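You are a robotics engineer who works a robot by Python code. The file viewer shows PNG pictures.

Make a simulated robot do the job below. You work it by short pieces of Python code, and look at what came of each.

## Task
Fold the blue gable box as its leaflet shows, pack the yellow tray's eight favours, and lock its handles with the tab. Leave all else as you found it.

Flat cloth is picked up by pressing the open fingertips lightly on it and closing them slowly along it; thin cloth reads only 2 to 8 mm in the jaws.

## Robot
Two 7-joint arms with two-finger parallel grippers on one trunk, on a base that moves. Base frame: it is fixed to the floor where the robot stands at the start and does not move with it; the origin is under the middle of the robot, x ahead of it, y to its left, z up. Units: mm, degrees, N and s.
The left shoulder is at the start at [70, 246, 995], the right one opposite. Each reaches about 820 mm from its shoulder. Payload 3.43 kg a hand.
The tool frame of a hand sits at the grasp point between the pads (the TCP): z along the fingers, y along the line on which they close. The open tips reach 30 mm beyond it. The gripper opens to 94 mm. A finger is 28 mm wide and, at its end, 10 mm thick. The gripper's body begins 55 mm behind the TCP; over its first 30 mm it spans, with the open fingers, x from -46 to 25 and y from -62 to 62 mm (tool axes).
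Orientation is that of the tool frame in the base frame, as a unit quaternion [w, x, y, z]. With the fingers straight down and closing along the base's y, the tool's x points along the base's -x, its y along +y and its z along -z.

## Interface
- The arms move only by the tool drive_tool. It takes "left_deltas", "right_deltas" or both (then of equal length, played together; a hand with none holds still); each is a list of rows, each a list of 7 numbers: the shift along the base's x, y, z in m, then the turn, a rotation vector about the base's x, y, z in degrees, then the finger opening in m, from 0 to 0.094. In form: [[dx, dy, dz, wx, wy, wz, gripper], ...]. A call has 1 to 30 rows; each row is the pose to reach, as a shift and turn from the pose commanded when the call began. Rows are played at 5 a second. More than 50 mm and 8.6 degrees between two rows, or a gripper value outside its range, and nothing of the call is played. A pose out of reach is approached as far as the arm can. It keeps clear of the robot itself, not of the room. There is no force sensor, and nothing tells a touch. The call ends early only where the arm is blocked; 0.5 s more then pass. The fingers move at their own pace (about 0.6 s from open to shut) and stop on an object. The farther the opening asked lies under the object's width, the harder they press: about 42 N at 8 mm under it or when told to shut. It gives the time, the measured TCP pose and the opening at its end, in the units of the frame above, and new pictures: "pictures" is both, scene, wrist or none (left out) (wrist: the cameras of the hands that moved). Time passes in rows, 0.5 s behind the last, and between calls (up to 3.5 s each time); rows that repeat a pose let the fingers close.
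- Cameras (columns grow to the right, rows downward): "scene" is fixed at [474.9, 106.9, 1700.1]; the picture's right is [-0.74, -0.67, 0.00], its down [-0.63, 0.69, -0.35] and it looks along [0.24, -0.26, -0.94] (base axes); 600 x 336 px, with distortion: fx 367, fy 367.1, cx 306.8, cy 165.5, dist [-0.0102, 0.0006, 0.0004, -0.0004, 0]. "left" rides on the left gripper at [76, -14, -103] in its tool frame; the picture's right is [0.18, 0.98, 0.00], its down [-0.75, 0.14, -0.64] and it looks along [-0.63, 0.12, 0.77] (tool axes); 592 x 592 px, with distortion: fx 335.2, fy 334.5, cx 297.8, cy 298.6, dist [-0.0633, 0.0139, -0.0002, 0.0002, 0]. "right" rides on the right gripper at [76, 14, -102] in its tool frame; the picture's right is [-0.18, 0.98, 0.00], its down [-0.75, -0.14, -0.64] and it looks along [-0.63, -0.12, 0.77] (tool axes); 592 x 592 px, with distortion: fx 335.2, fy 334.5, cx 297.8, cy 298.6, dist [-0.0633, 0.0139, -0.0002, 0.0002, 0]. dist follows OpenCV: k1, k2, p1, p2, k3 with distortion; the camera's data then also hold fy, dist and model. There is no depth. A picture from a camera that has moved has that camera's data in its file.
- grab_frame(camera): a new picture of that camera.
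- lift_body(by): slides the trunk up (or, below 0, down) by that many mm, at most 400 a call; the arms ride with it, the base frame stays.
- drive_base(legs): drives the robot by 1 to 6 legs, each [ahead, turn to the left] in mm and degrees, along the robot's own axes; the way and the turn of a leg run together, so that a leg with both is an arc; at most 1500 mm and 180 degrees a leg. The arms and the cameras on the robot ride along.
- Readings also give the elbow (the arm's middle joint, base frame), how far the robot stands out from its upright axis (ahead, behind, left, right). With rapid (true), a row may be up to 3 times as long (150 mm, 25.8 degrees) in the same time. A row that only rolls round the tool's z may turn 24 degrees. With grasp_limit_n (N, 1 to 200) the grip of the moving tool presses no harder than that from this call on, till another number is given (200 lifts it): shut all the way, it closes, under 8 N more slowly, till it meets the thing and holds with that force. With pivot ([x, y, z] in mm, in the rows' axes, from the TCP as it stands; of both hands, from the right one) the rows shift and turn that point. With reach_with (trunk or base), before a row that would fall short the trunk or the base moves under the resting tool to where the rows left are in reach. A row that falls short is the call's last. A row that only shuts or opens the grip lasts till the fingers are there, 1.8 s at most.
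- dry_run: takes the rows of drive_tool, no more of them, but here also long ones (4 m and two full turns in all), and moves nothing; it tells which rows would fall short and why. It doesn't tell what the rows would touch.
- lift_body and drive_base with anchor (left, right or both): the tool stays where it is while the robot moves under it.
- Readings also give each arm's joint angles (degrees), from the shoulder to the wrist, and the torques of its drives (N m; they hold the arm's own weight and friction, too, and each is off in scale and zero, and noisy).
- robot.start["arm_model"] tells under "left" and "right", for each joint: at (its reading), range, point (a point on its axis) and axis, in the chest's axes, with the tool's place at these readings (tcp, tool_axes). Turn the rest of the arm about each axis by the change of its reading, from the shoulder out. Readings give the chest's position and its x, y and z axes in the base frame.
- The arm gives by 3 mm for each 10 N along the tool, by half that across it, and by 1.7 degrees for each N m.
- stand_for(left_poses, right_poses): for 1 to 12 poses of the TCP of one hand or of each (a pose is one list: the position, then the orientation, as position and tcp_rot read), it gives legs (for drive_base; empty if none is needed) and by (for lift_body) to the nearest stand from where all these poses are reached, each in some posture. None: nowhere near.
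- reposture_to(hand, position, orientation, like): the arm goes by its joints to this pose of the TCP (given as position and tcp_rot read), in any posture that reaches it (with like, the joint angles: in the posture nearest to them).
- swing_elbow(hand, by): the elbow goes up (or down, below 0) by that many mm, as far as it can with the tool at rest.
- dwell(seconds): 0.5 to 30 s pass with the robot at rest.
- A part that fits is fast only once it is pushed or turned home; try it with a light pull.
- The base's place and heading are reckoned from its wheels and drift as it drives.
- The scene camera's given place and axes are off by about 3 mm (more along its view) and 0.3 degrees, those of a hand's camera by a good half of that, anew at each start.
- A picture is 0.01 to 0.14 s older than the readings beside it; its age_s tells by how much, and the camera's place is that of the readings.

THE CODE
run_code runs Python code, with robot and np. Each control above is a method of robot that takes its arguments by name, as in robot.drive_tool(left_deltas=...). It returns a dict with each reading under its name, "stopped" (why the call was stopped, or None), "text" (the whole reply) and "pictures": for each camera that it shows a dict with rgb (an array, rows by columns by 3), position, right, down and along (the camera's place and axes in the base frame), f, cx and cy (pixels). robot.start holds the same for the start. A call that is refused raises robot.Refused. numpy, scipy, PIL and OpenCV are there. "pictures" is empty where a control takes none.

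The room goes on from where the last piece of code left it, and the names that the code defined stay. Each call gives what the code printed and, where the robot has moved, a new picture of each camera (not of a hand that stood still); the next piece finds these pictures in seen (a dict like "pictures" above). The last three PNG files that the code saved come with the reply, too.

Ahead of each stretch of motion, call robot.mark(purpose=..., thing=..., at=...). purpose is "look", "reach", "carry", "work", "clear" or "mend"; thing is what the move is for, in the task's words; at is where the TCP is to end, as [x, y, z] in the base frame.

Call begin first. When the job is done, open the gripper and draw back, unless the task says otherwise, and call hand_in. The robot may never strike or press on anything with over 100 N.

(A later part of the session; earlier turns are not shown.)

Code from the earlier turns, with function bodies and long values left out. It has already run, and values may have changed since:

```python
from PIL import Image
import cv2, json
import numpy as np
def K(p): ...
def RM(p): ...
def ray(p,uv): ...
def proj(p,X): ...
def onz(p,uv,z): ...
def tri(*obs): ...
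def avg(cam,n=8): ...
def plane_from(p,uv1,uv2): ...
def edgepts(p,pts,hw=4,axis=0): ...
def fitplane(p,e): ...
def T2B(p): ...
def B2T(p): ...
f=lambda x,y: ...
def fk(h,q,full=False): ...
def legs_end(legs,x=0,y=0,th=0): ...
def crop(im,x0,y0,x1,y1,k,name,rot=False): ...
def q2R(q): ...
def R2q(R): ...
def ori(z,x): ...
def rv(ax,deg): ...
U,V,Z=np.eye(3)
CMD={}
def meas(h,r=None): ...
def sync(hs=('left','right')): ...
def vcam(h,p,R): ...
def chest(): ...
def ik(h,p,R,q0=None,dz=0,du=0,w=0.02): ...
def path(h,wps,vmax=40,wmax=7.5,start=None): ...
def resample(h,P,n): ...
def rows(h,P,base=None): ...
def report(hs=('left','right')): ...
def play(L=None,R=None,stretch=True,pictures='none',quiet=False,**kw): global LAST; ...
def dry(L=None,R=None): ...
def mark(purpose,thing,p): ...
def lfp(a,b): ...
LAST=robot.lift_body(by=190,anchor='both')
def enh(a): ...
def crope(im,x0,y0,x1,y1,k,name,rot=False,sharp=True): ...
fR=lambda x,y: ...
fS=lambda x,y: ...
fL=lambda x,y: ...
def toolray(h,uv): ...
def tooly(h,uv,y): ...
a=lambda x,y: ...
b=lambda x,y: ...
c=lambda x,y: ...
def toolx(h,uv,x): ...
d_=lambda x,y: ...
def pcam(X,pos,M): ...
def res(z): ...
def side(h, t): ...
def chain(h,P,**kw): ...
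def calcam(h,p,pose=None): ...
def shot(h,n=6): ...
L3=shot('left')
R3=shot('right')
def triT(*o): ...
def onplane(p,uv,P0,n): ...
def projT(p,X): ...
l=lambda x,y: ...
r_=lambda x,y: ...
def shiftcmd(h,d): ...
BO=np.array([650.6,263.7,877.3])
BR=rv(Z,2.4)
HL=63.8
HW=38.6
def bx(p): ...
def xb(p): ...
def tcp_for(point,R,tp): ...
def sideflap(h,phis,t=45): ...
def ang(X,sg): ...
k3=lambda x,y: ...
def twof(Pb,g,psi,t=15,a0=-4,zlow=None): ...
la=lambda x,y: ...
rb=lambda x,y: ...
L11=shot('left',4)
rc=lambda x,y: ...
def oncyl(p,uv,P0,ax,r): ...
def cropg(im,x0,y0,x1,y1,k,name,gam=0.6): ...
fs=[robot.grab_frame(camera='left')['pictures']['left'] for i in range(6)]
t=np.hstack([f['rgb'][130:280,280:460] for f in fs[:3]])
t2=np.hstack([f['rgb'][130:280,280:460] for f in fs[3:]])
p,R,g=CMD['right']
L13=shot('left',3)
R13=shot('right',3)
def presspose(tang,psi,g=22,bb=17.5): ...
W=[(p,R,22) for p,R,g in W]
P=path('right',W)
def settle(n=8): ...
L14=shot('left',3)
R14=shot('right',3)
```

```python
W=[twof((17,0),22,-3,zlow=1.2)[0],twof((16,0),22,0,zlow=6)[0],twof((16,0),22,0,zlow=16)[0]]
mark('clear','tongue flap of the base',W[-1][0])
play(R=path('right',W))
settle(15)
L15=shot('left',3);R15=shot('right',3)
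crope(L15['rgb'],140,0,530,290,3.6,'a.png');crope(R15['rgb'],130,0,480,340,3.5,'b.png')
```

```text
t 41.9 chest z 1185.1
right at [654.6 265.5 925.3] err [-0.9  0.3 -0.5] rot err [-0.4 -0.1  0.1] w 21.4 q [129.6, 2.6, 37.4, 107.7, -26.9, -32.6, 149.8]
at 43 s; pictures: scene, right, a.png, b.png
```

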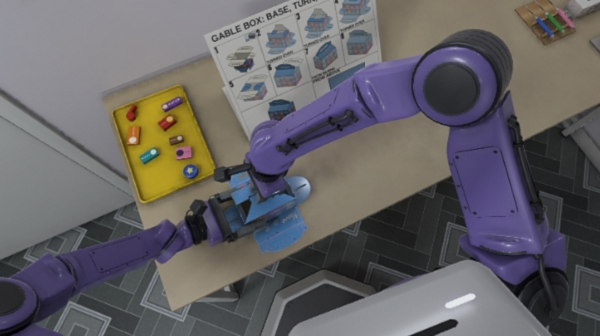

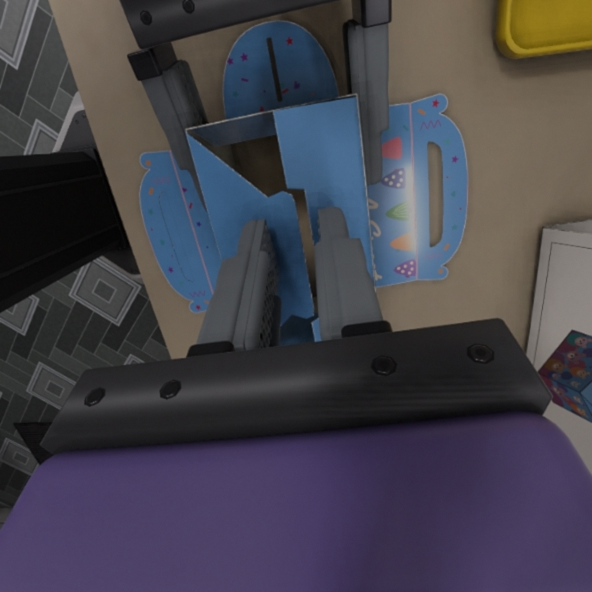

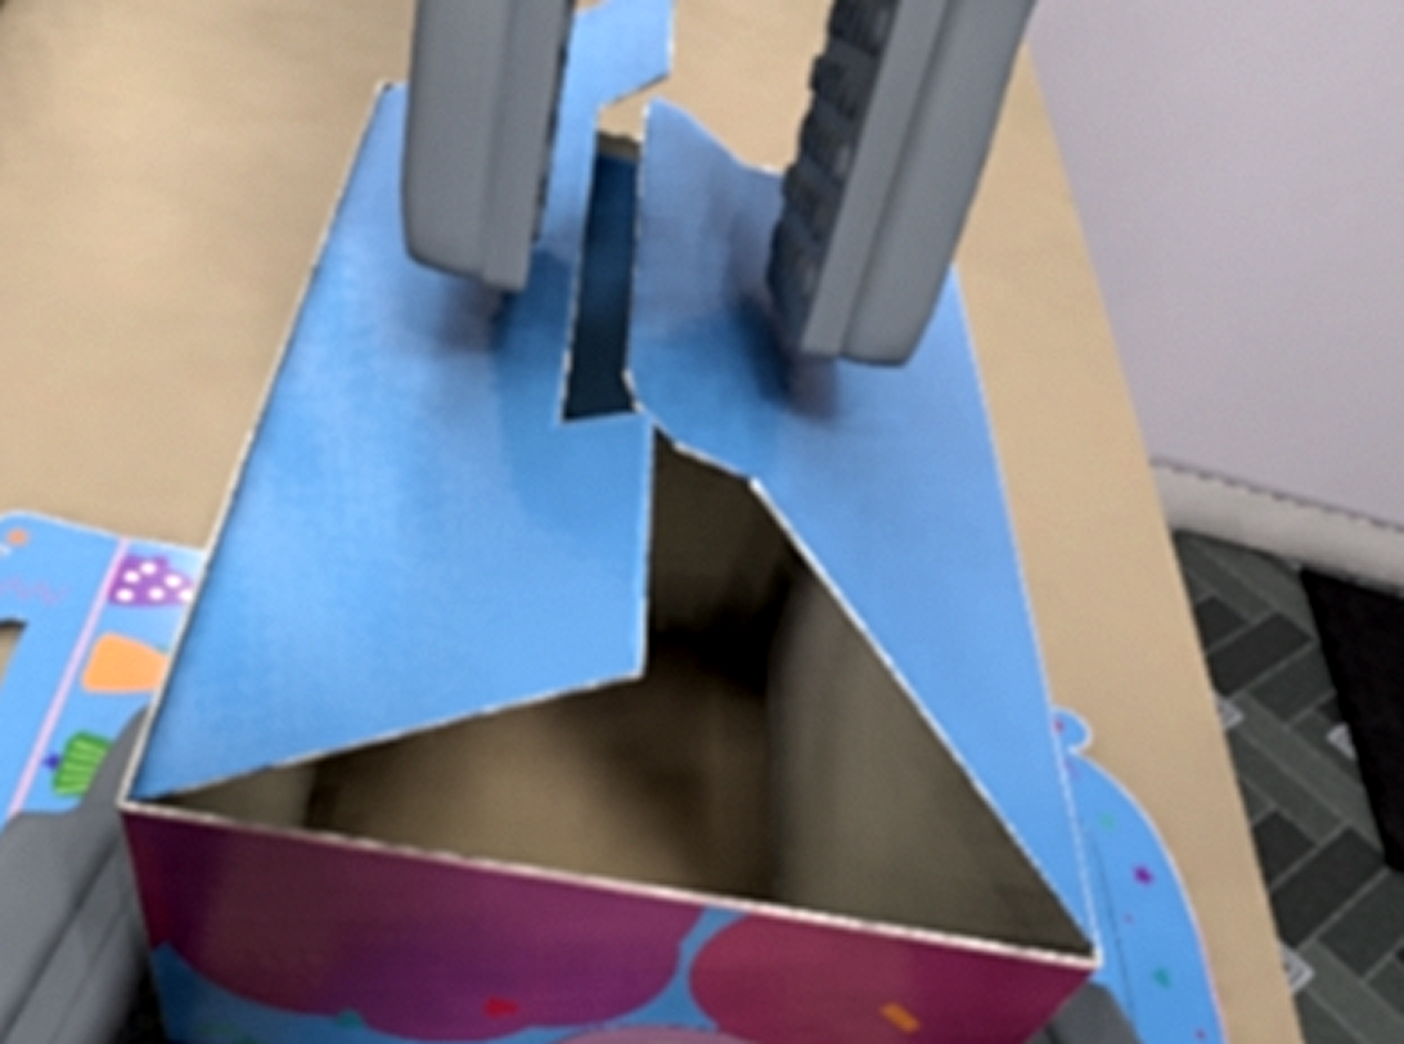

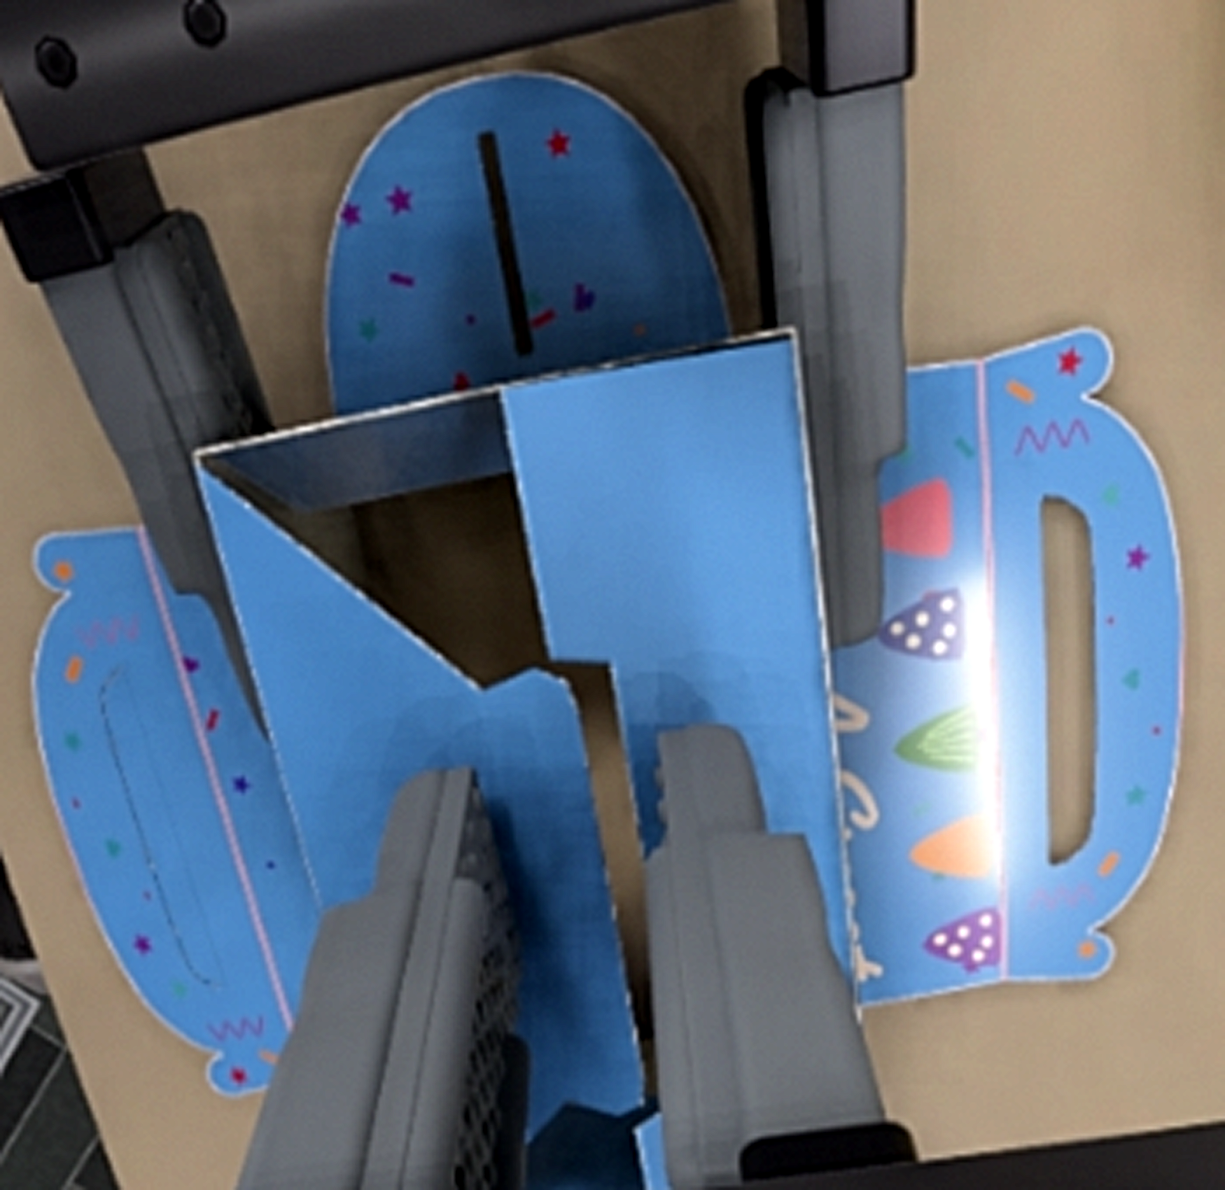

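```python
settle(20)
L16=shot('left',3);R16=shot('right',3)
H0=bx([0,HL,0.3])
for n,p,uv in (('R14',R14,rc(400,484)),('R15',R15,rc(420,487))):
    print(n,[ang(X,1) for X in oncyl(p,uv,H0,BR.apply(U),33)])
cropg(L16['rgb'],140,0,530,290,3.6,'a.png');cropg(R16['rgb'],160,60,400,350,4.5,'b.png')
```

```text
R14 [(array([-6.6, 53.1, 31.5]), 18.8, 33.3), (array([ -7.7,  56.2, -31.8]), 166.5, 32.7)]
R15 [(array([-5. , 53.7, 31.7]), 17.7, 33.3), (array([-16.4,  55.9, -31.8]), 166.1, 32.7)]
at 43 s; pictures: a.png, b.png
```

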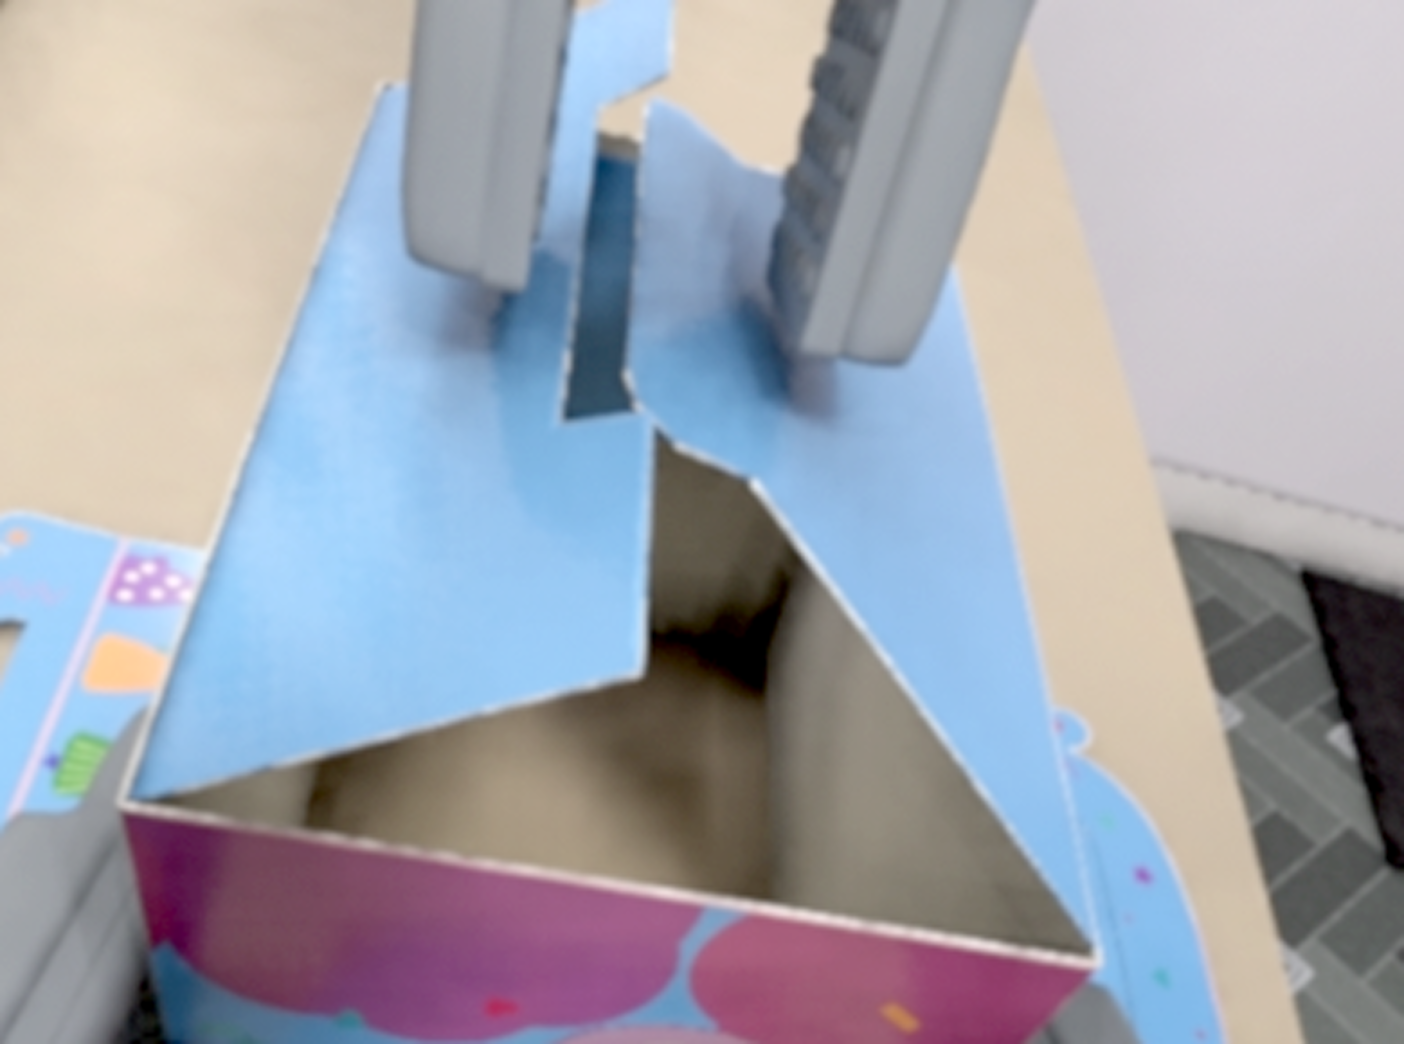

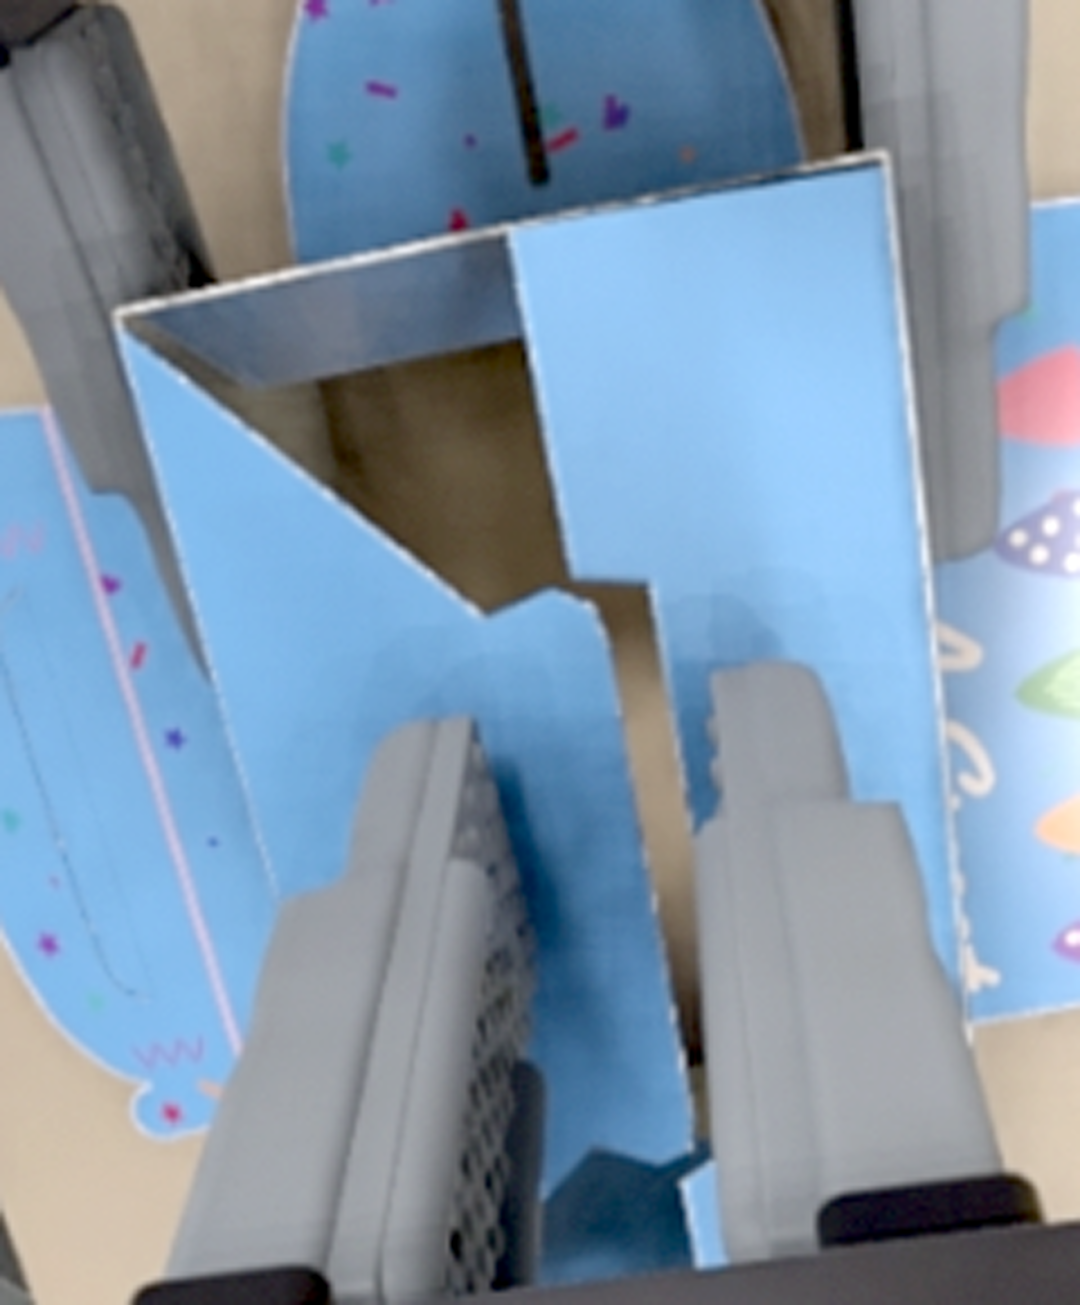

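```python
LAST=robot.dwell(seconds=3)
L17=shot('left',3);R17=shot('right',3)
cropg(L17['rgb'],140,0,530,290,3.6,'a.png');cropg(R17['rgb'],160,60,400,350,4.5,'b.png')
```

```text
at 46 s; pictures: scene, a.png, b.png
```

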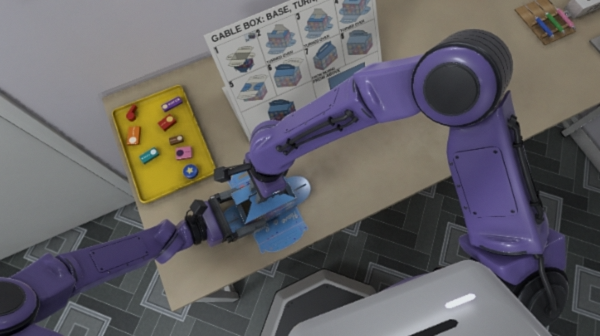

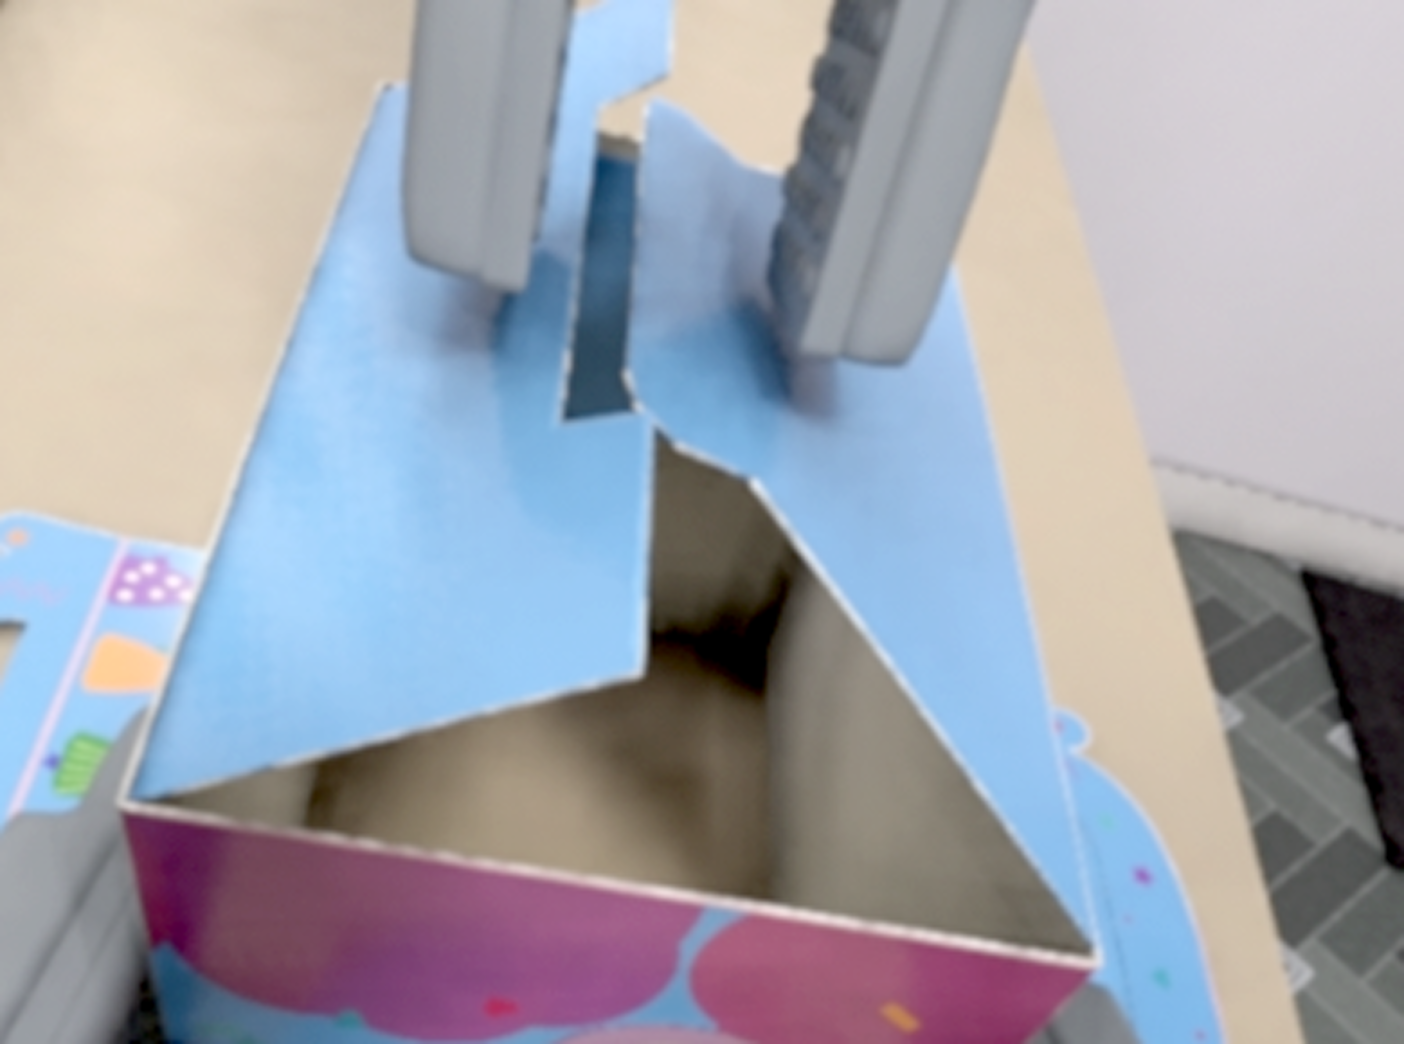

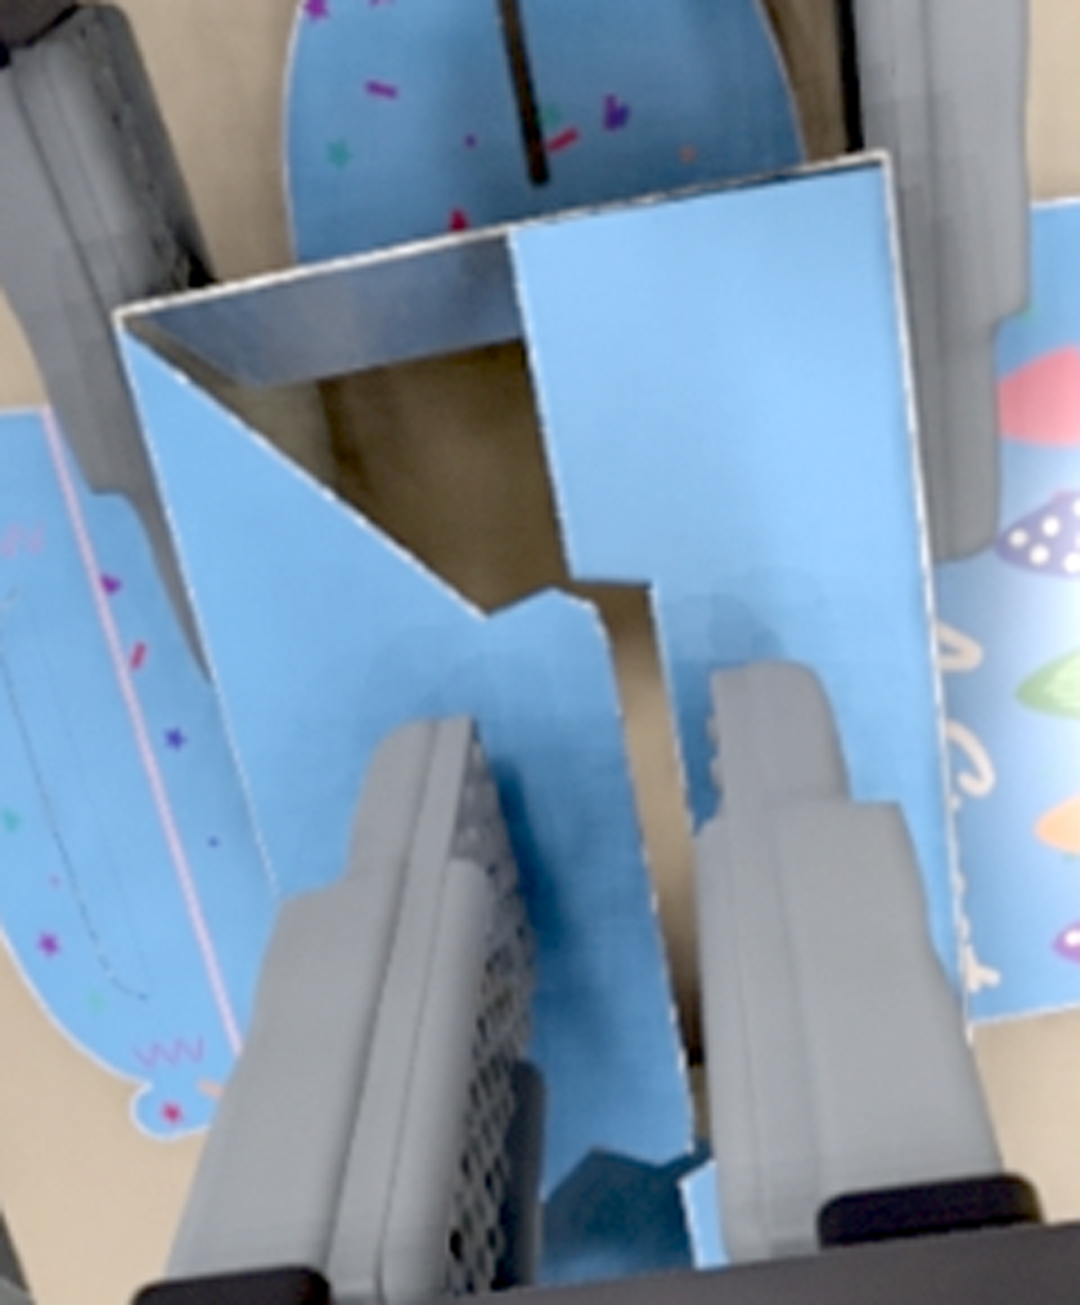

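```python
W=[twof((18,0),30,0,zlow=34)[0],twof((42,0),84,0,zlow=62)[0]]
mark('mend','side flaps of the base',W[-1][0])
play(R=path('right',W,vmax=12))
fs=[robot.grab_frame(camera='left')['pictures']['left'] for i in range(10)]
L18=shot('left',3);R18=shot('right',3)
cropg(L18['rgb'],140,0,530,290,3.6,'a.png');cropg(R18['rgb'],160,60,400,350,4.5,'b.png')
```

```text
t 47.4 chest z 1185.1
right at [649.9 267.  971.8] err [-0.6  2.1  0. ] rot err [-0.5 -0.2 -0. ] w 83.6 q [136.0, 5.5, 39.9, 110.3, -22.2, -38.0, 150.5]
at 47 s; pictures: scene, right, a.png, b.png
```

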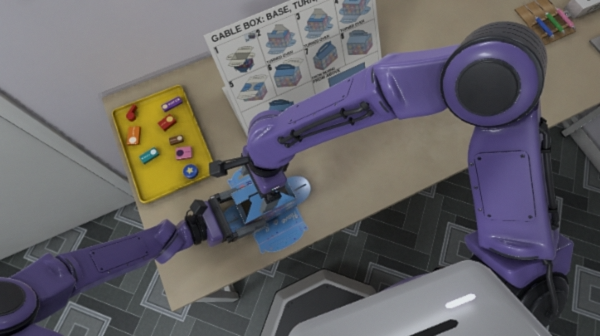

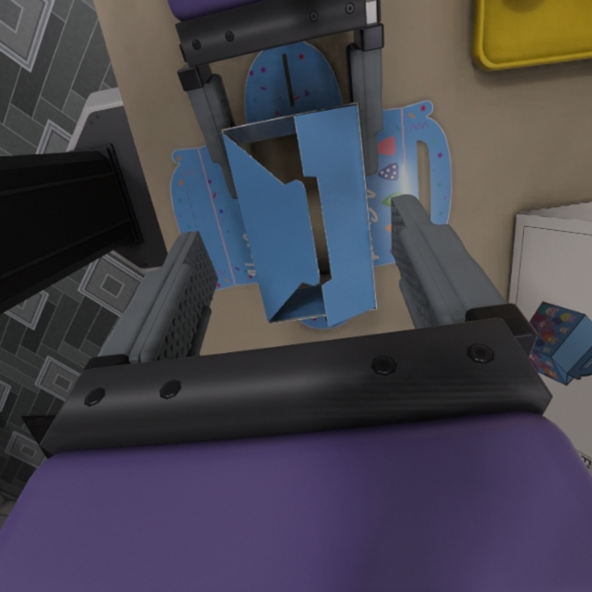

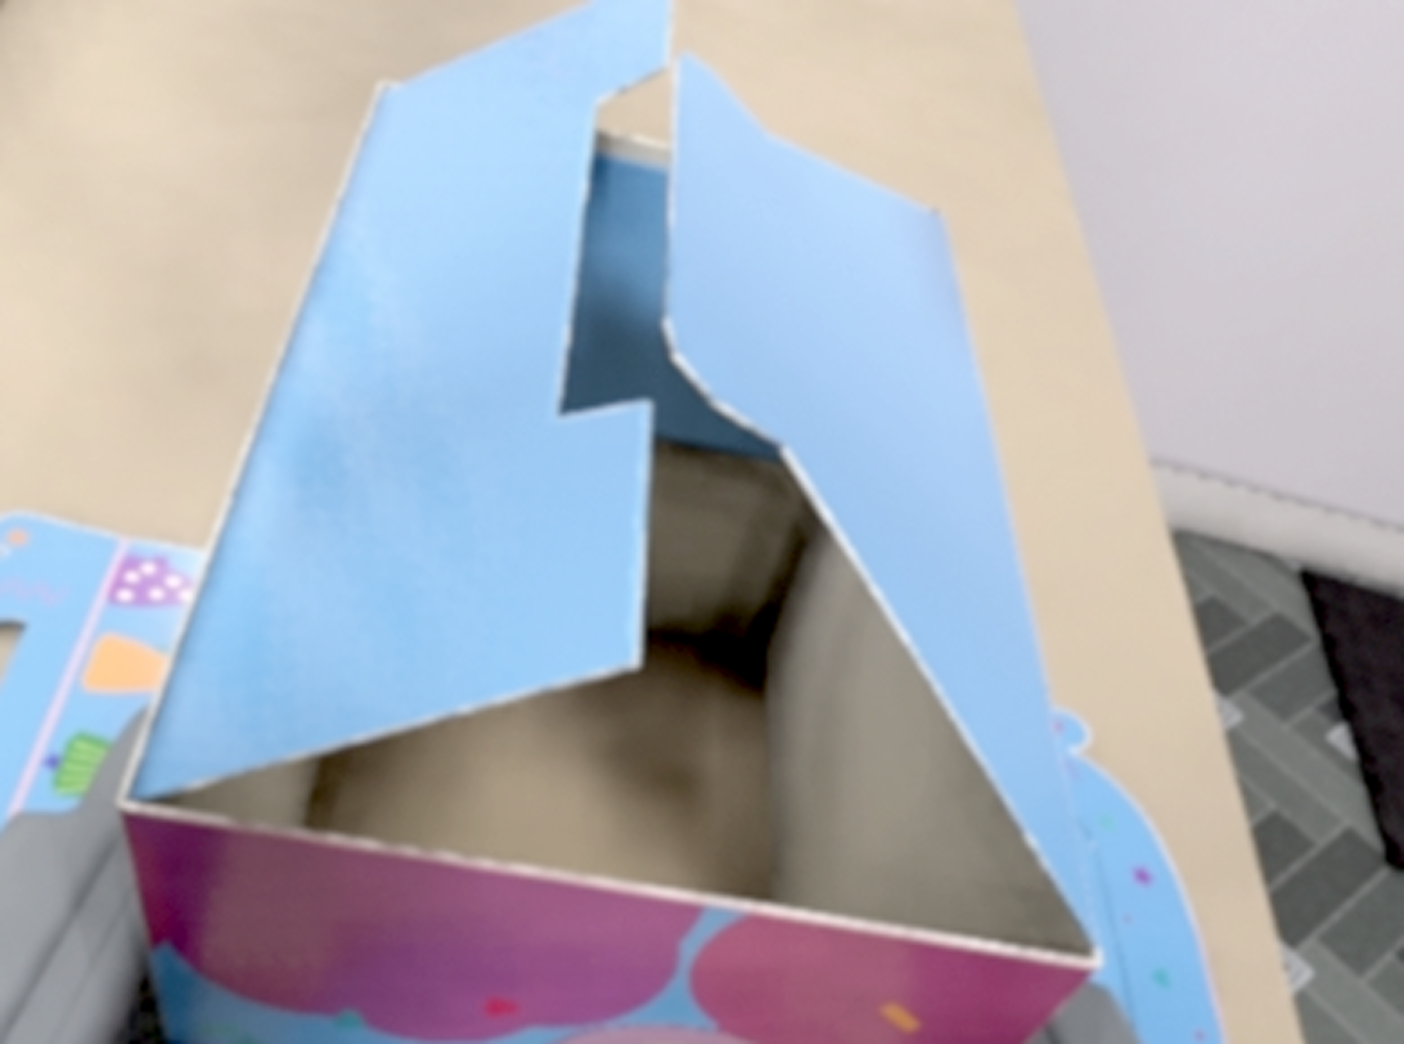

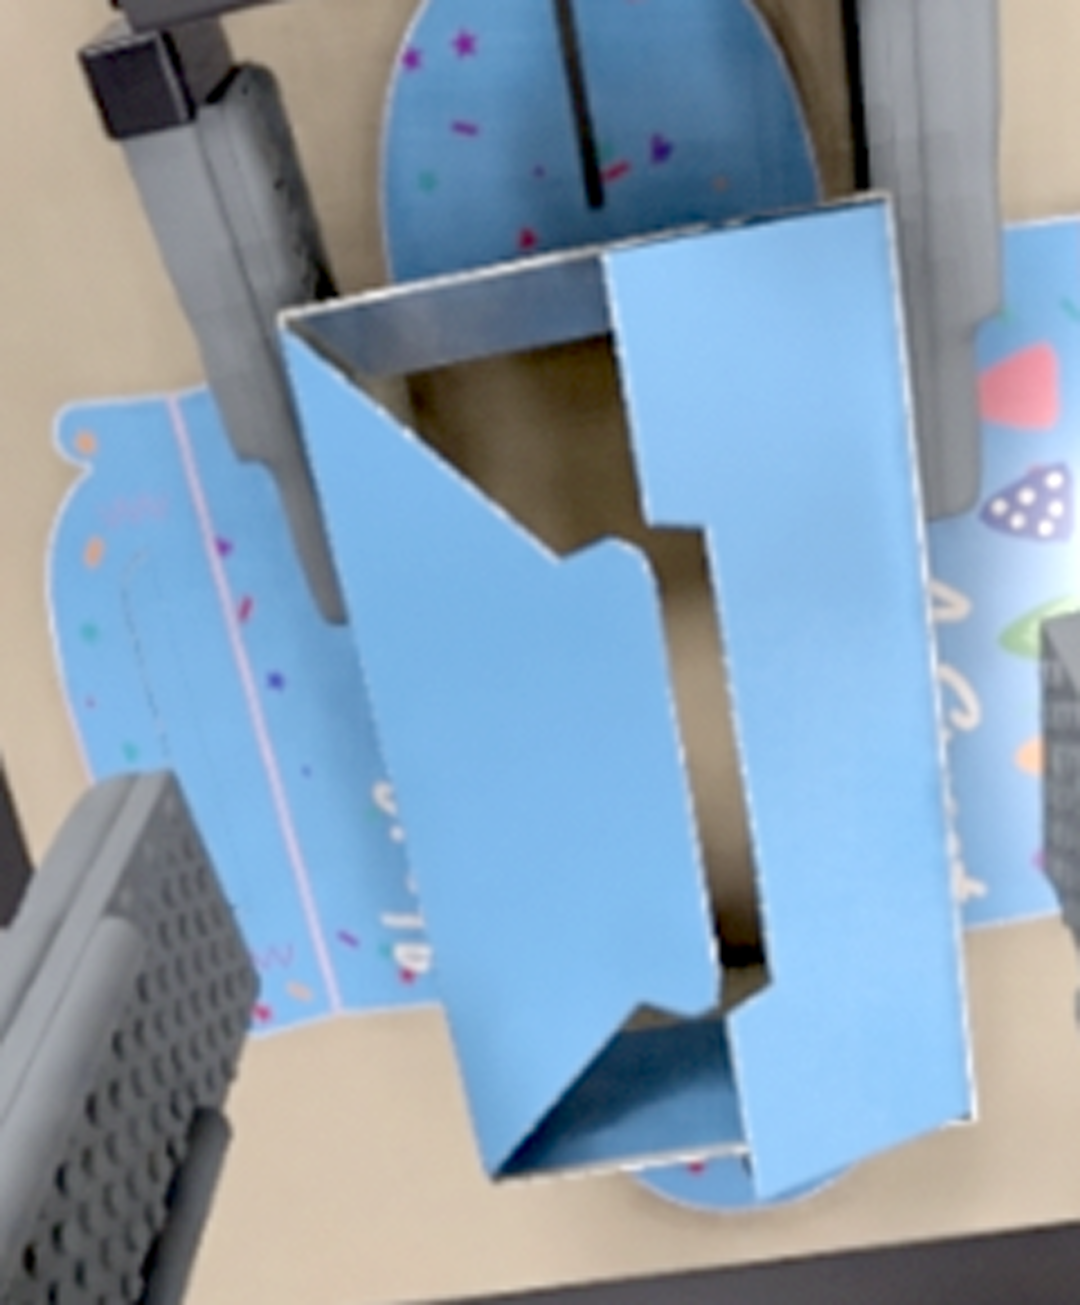

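```python
rd=lambda x,y:(160+x/4.5-.5,60+y/4.5-.5)
def angL(X,sb): q=xb(X);return q,round(float(np.degrees(np.arctan2(HW+.5*sb-sb*q[0],q[2]-(2.0 if sb>0 else 0.7)))),1)
for n,a_,b_,sb in (('ear in',(652,402),(647,525),1),('ear out',(640,665),(604,256),1),('notch',(558,415),(706,528),1),('neck',(785,447),(562,560),-1),('neckR',(765,132),(641,1005),-1)):
    X,e=triT((L18,la(*a_)),(R18,rd(*b_)));print(n,angL(X,sb),e)
print('left',[ang(X,1) for X in oncyl(R18,rd(500,355),bx([0,HL,0.3]),BR.apply(U),33)])
print('right',[ang(X,-1) for X in oncyl(R18,rd(670,1025),bx([0,-HL,-1.5]),BR.apply(U),33)],[ang(X,-1) for X in oncyl(L18,la(720,447),bx([0,-HL,-1.5]),BR.apply(U),33)])
print('right14',[ang(X,-1) for X in oncyl(R14,rc(560,1160),bx([0,-HL,-1.5]),BR.apply(U),33)])
cropg(L14['rgb'],270,30,380,130,10,'a.png');cropg(L11['rgb'],270,30,380,130,10,'b.png');cropg(R14['rgb'],250,270,350,350,10,'c.png')
```

```text
ear in (array([ 4.8, 34.1, 22. ]), 59.8) [0.2, 0.2]
ear out (array([ 4.9, 63.6, 22.5]), 59.1) [0.2, 0.2]
notch (array([11.5, 32.2, 18.5]), 59.2) [0.3, 0.3]
neck (array([-6.4, 31.6, 19.2]), 59.7) [0.3, 0.3]
neckR (array([ -7. , -28.8,  18.3]), 60.4) [0.4, 0.4]
left [(array([-7.4, 55.3, 32.2]), 14.8, 33.3), (array([-15.1,  56.9, -32. ]), 167.9, 32.7)]
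right [(array([ -3.5, -34.5,  13.6]), 65.1, 32.3), (array([ -7.8, -54.6, -33.2]), 164.5, 34.4)] [(array([-14.4, -39.9, -24.2]), 135.4, 34.1), (array([-17.1, -55.3, -33.4]), 165.7, 34.5)]
right14 [(array([ -5.2, -32. ,   7.3]), 77.1, 32.6), (array([ -5.5, -54.8, -33.2]), 164.8, 34.4)]
at 47 s; pictures: a.png, b.png, c.png
```

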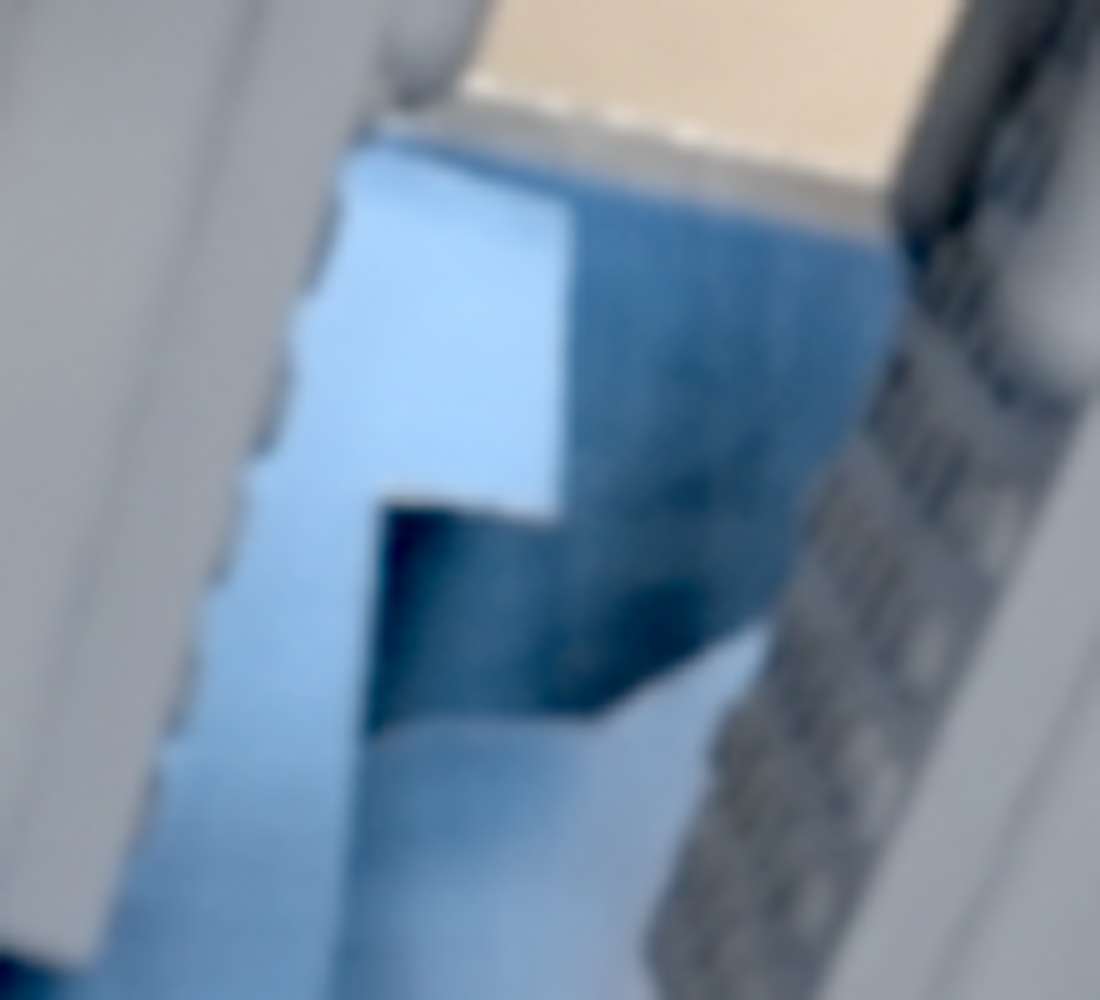

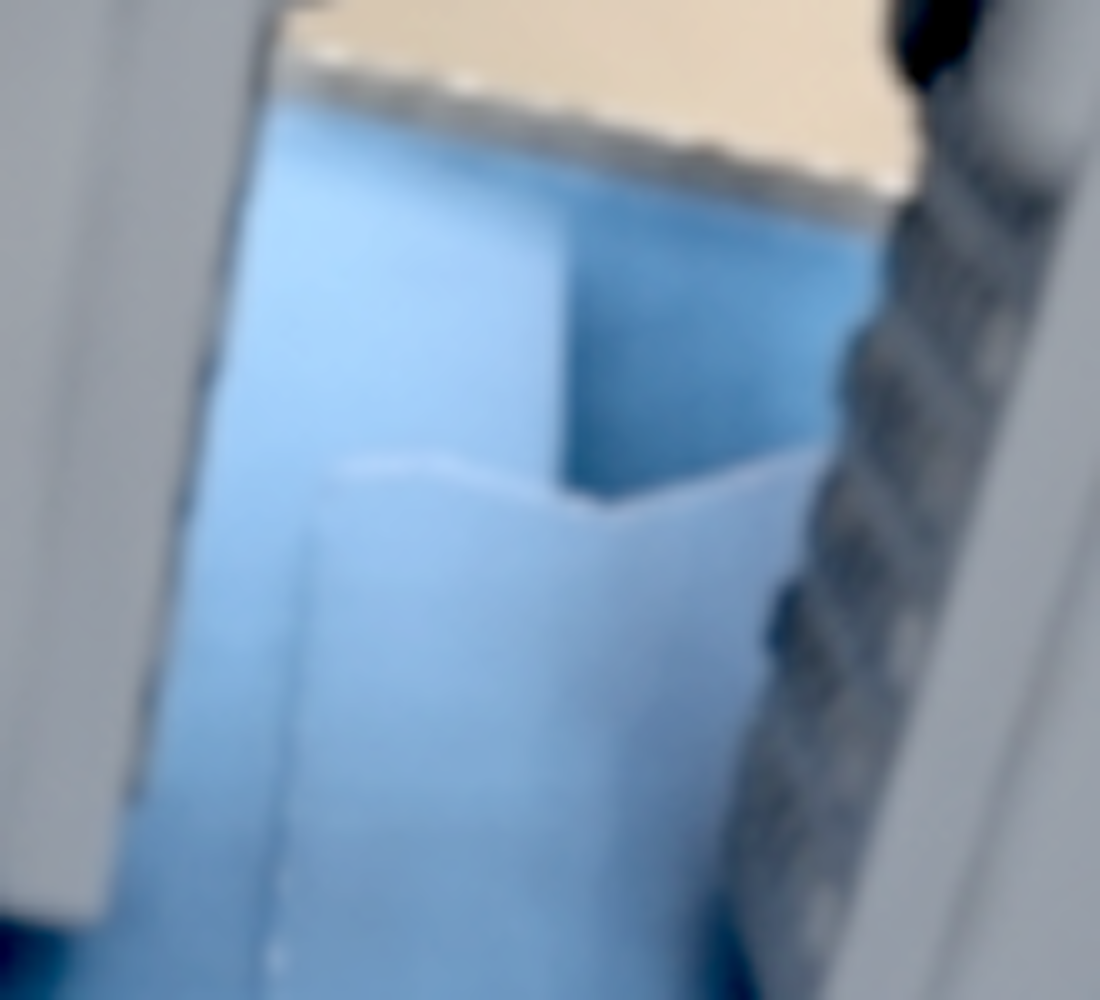

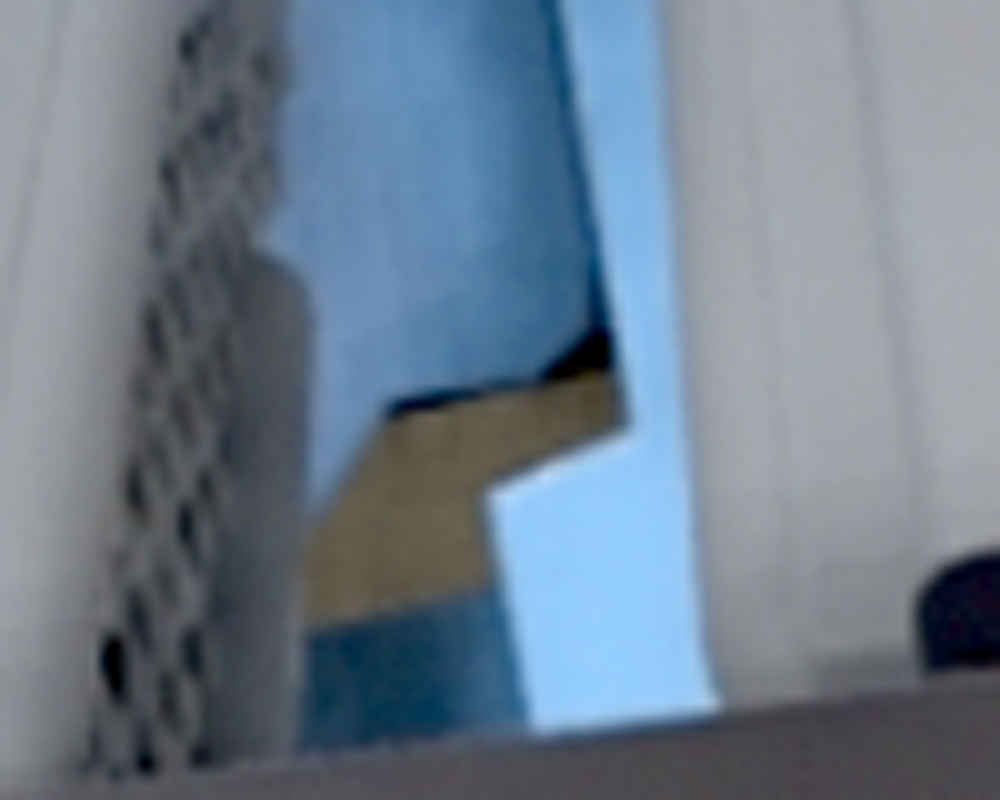

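```python
print('round tip',xb(onplane(R3,r_(790,1188),[0,0,800.5],Z)),xb(onplane(L3,l(620,1205),[0,0,800.5],Z)))
for n,uv in (('handle top',(1278,610)),('hole in',(1135,570)),('hole out',(1178,570)),('crease',(1080,580)),('ear',(1118,300)),('ear notch',(1122,347)),('hole c1',(1102,416)),('hole c2',(1170,728)),('hole c3',(1145,430)),('hole c4',(1205,697))):
    print(n,xb(onplane(R3,r_(*uv),[0,0,802],Z)))
for n,uv in (('handle top',(216,740)),('tab hinge',(322,750)),('tab top',(288,750)),('crease',(372,750)),('tab c1',(303,605)),('tab c2',(342,900)),('tab c3',(278,635)),('tab c4',(310,880))):
    print(n,xb(onplane(R3,r_(*uv),[0,0,799.7],Z)))
# grips in the box frame
GL=(np.array([0,HL-10,-33.]),side('left',70))
def grip_r(dl=14,c=42,t=20):
    t=np.radians(t);return np.array([0,-(HL+dl),-c]),ori([0,np.cos(t),np.sin(t)],[0,np.sin(t),-np.cos(t)])
def inbox(B,g): return B[0]+B[1].apply(g[0]),B[1]*g[1]
def boxpose(axis_pt,rho,yaw=0):
    R=rv(Z,yaw)*rv(V,rho);return np.array(axis_pt,float)-R.apply([0,0,-33]),R
for sgn in (1,-1):
    W=[]
    for rho,z in ((0,880),(15,925),(35,960),(60,975),(90,980),(120,980),(150,980),(180,980)):
        W.append(inbox(boxpose([655,262,z],sgn*rho,2.4*(1-rho/180)),GL)+(77,))
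    P=path('left',W);print(sgn,len(P),chain('left',P));dry(L=P)
```

```text
round tip [  -4.7 -117.8  -76.8] [ -0.7 119.8 -76.8]
handle top [117.3 -15.5 -75.3]
hole in [ 90.3  -0.3 -75.3]
hole out [ 99.1  -2.3 -75.3]
crease [ 78.6  -0.  -75.3]
ear [ 99.8  62.7 -75.3]
ear notch [ 98.3  51.4 -75.3]
hole c1 [ 90.8  36.2 -75.3]
hole c2 [ 90.3 -36.4 -75.3]
hole c3 [ 99.   30.9 -75.3]
hole c4 [ 98.7 -31.2 -75.3]
handle top [-118.7    8.9  -77.6]
tab hinge [-93.4   0.5 -77.6]
tab top [-101.5    2.4  -77.6]
crease [-81.6  -2.3 -77.6]
tab c1 [-93.5  36.8 -77.6]
tab c2 [-93.3 -35.7 -77.6]
tab c3 [-100.4   30.9  -77.6]
tab c4 [-100.2  -29.5  -77.6]
1 31 (array([ 84.5,  54.1,  50.5, 122.9,  90. , -52.4, 172. ]), 88.58631258611162)
left 31 left hand would fall short: row 12, 13, 14, 15, 16 (row 12: joint 7 at its end (1 is at the shoulder); short by 1.0 mm and 15.0 degrees; another posture of the arm reaches the last pose; with reach_with the robot looks for a place from which the rows are in reach)
-1 31 (array([  74.9,   50.2,   62.3,  100.8,   58.1,  -73.8, -131.9]), 0.0005550108250716192)
left 31 every row is in reach
at 47 s; pictures: scene
```

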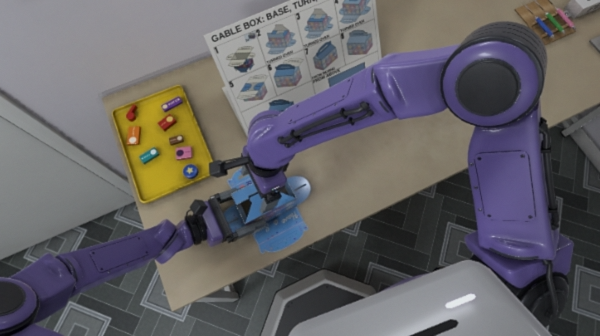

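```python
HB=boxpose([655,262,975],-180,0)
GR=grip_r()
pgr,RGR=inbox(HB,GR);print(pgr,RGR.as_matrix().round(2).tolist())
def upright(c,yaw): return np.array(c,float),rv(Z,yaw)*rv(V,180)
for c,yaw in (([700,230],-90),([690,200],-90),([680,200],-90),([700,230],-75)):
    W=[(bx([0,-120,130]),BR*side('right',40),94),(pgr-[0,95,0],RGR,94),(pgr,RGR,94)]
    for f in (0.33,0.66,1):
        cc=HB[0]+(np.array(c+[830])-HB[0])*f;W.append(inbox(upright(cc,yaw*f),GR)+(78,))
    W.append(inbox(upright(c+[800],yaw),GR)+(78,))
    P=path('right',W);q,e=chain('right',P);print(c,yaw,q,e,fk('right',q,True)[2][[3,4,5,6]].round().tolist());dry(R=P)
```

```text
[655.  184.2 984. ] [[0.0, 1.0, -0.0], [0.34, 0.0, 0.94], [0.94, -0.0, -0.34]]
[700, 230] -90 [ 25.3  29.   91.5 116.4 -77.4 105.5  57.5] 0.001812020517248796 [[185.0, -361.0, -241.0], [202.0, -255.0, -271.0], [212.0, -28.0, -278.0], [263.0, -28.0, -297.0]]
right 26 every row is in reach
[690, 200] -90 [ 22.1  35.2  93.  121.  -78.4 102.9  59.2] 0.001806129232497361 [[167.0, -389.0, -234.0], [186.0, -285.0, -267.0], [202.0, -58.0, -278.0], [254.0, -58.0, -297.0]]
right 26 every row is in reach
[680, 200] -90 [ 20.7  35.4  92.7 121.8 -80.4 103.9  58.6] 0.0018167084818969613 [[161.0, -390.0, -236.0], [178.0, -285.0, -268.0], [192.0, -58.0, -278.0], [244.0, -58.0, -297.0]]
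right 26 every row is in reach
[700, 230] -75 [ 23.1  42.3  95.2 123.3 -66.6  78.7  66.1] 0.0020657951269750013 [[164.0, -419.0, -214.0], [191.0, -318.0, -253.0], [221.0, -94.0, -278.0], [271.0, -81.0, -297.0]]
right 25 every row is in reach
at 47 s; pictures: scene
```

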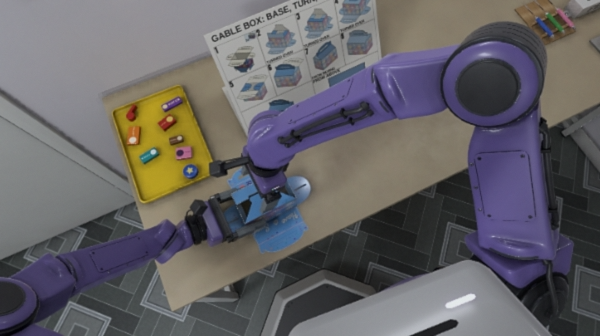

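```python
pre_r=pgr-[0,95,0]
PR=path('right',[(bx([0,-90,118]),BR*side('right',36),94),(pre_r,RGR,94)])
B0=(BO.copy(),BR)
PLl=path('left',[(CMD['left'][0]+[0,0,26],None,None,7)])
PL=[CMD['left']]*(len(PR)-len(PLl))+PLl
print(len(PR),len(PLl))
mark('carry','blue gable box',inbox(HB,GL)[0])
play(L=PL,R=PR)
print(LAST['right_elbow'],B2T(LAST['right_elbow']))
L19=shot('left',3);R19=shot('right',3)
```

```text
8 4
t 49.6 chest z 1185.6
left at [649.7 317.9 870.7] err [1.3 0.5 0.4] rot err [-0.  -0.2  0.2] w 83.2 q [102.6, 35.1, 27.5, 106.6, 66.2, -44.5, 28.6]
right at [655.2  89.9 984.7] err [0.2 0.7 0.7] rot err [-0.2 -0.2  0. ] w 93.8 q [105.8, 73.8, 49.3, 114.0, 2.9, -53.7, 88.3]
[279.7, -392.6, 1193.3] [ 405.  -261.4 1193.3]
at 50 s; pictures: scene, right, left
```

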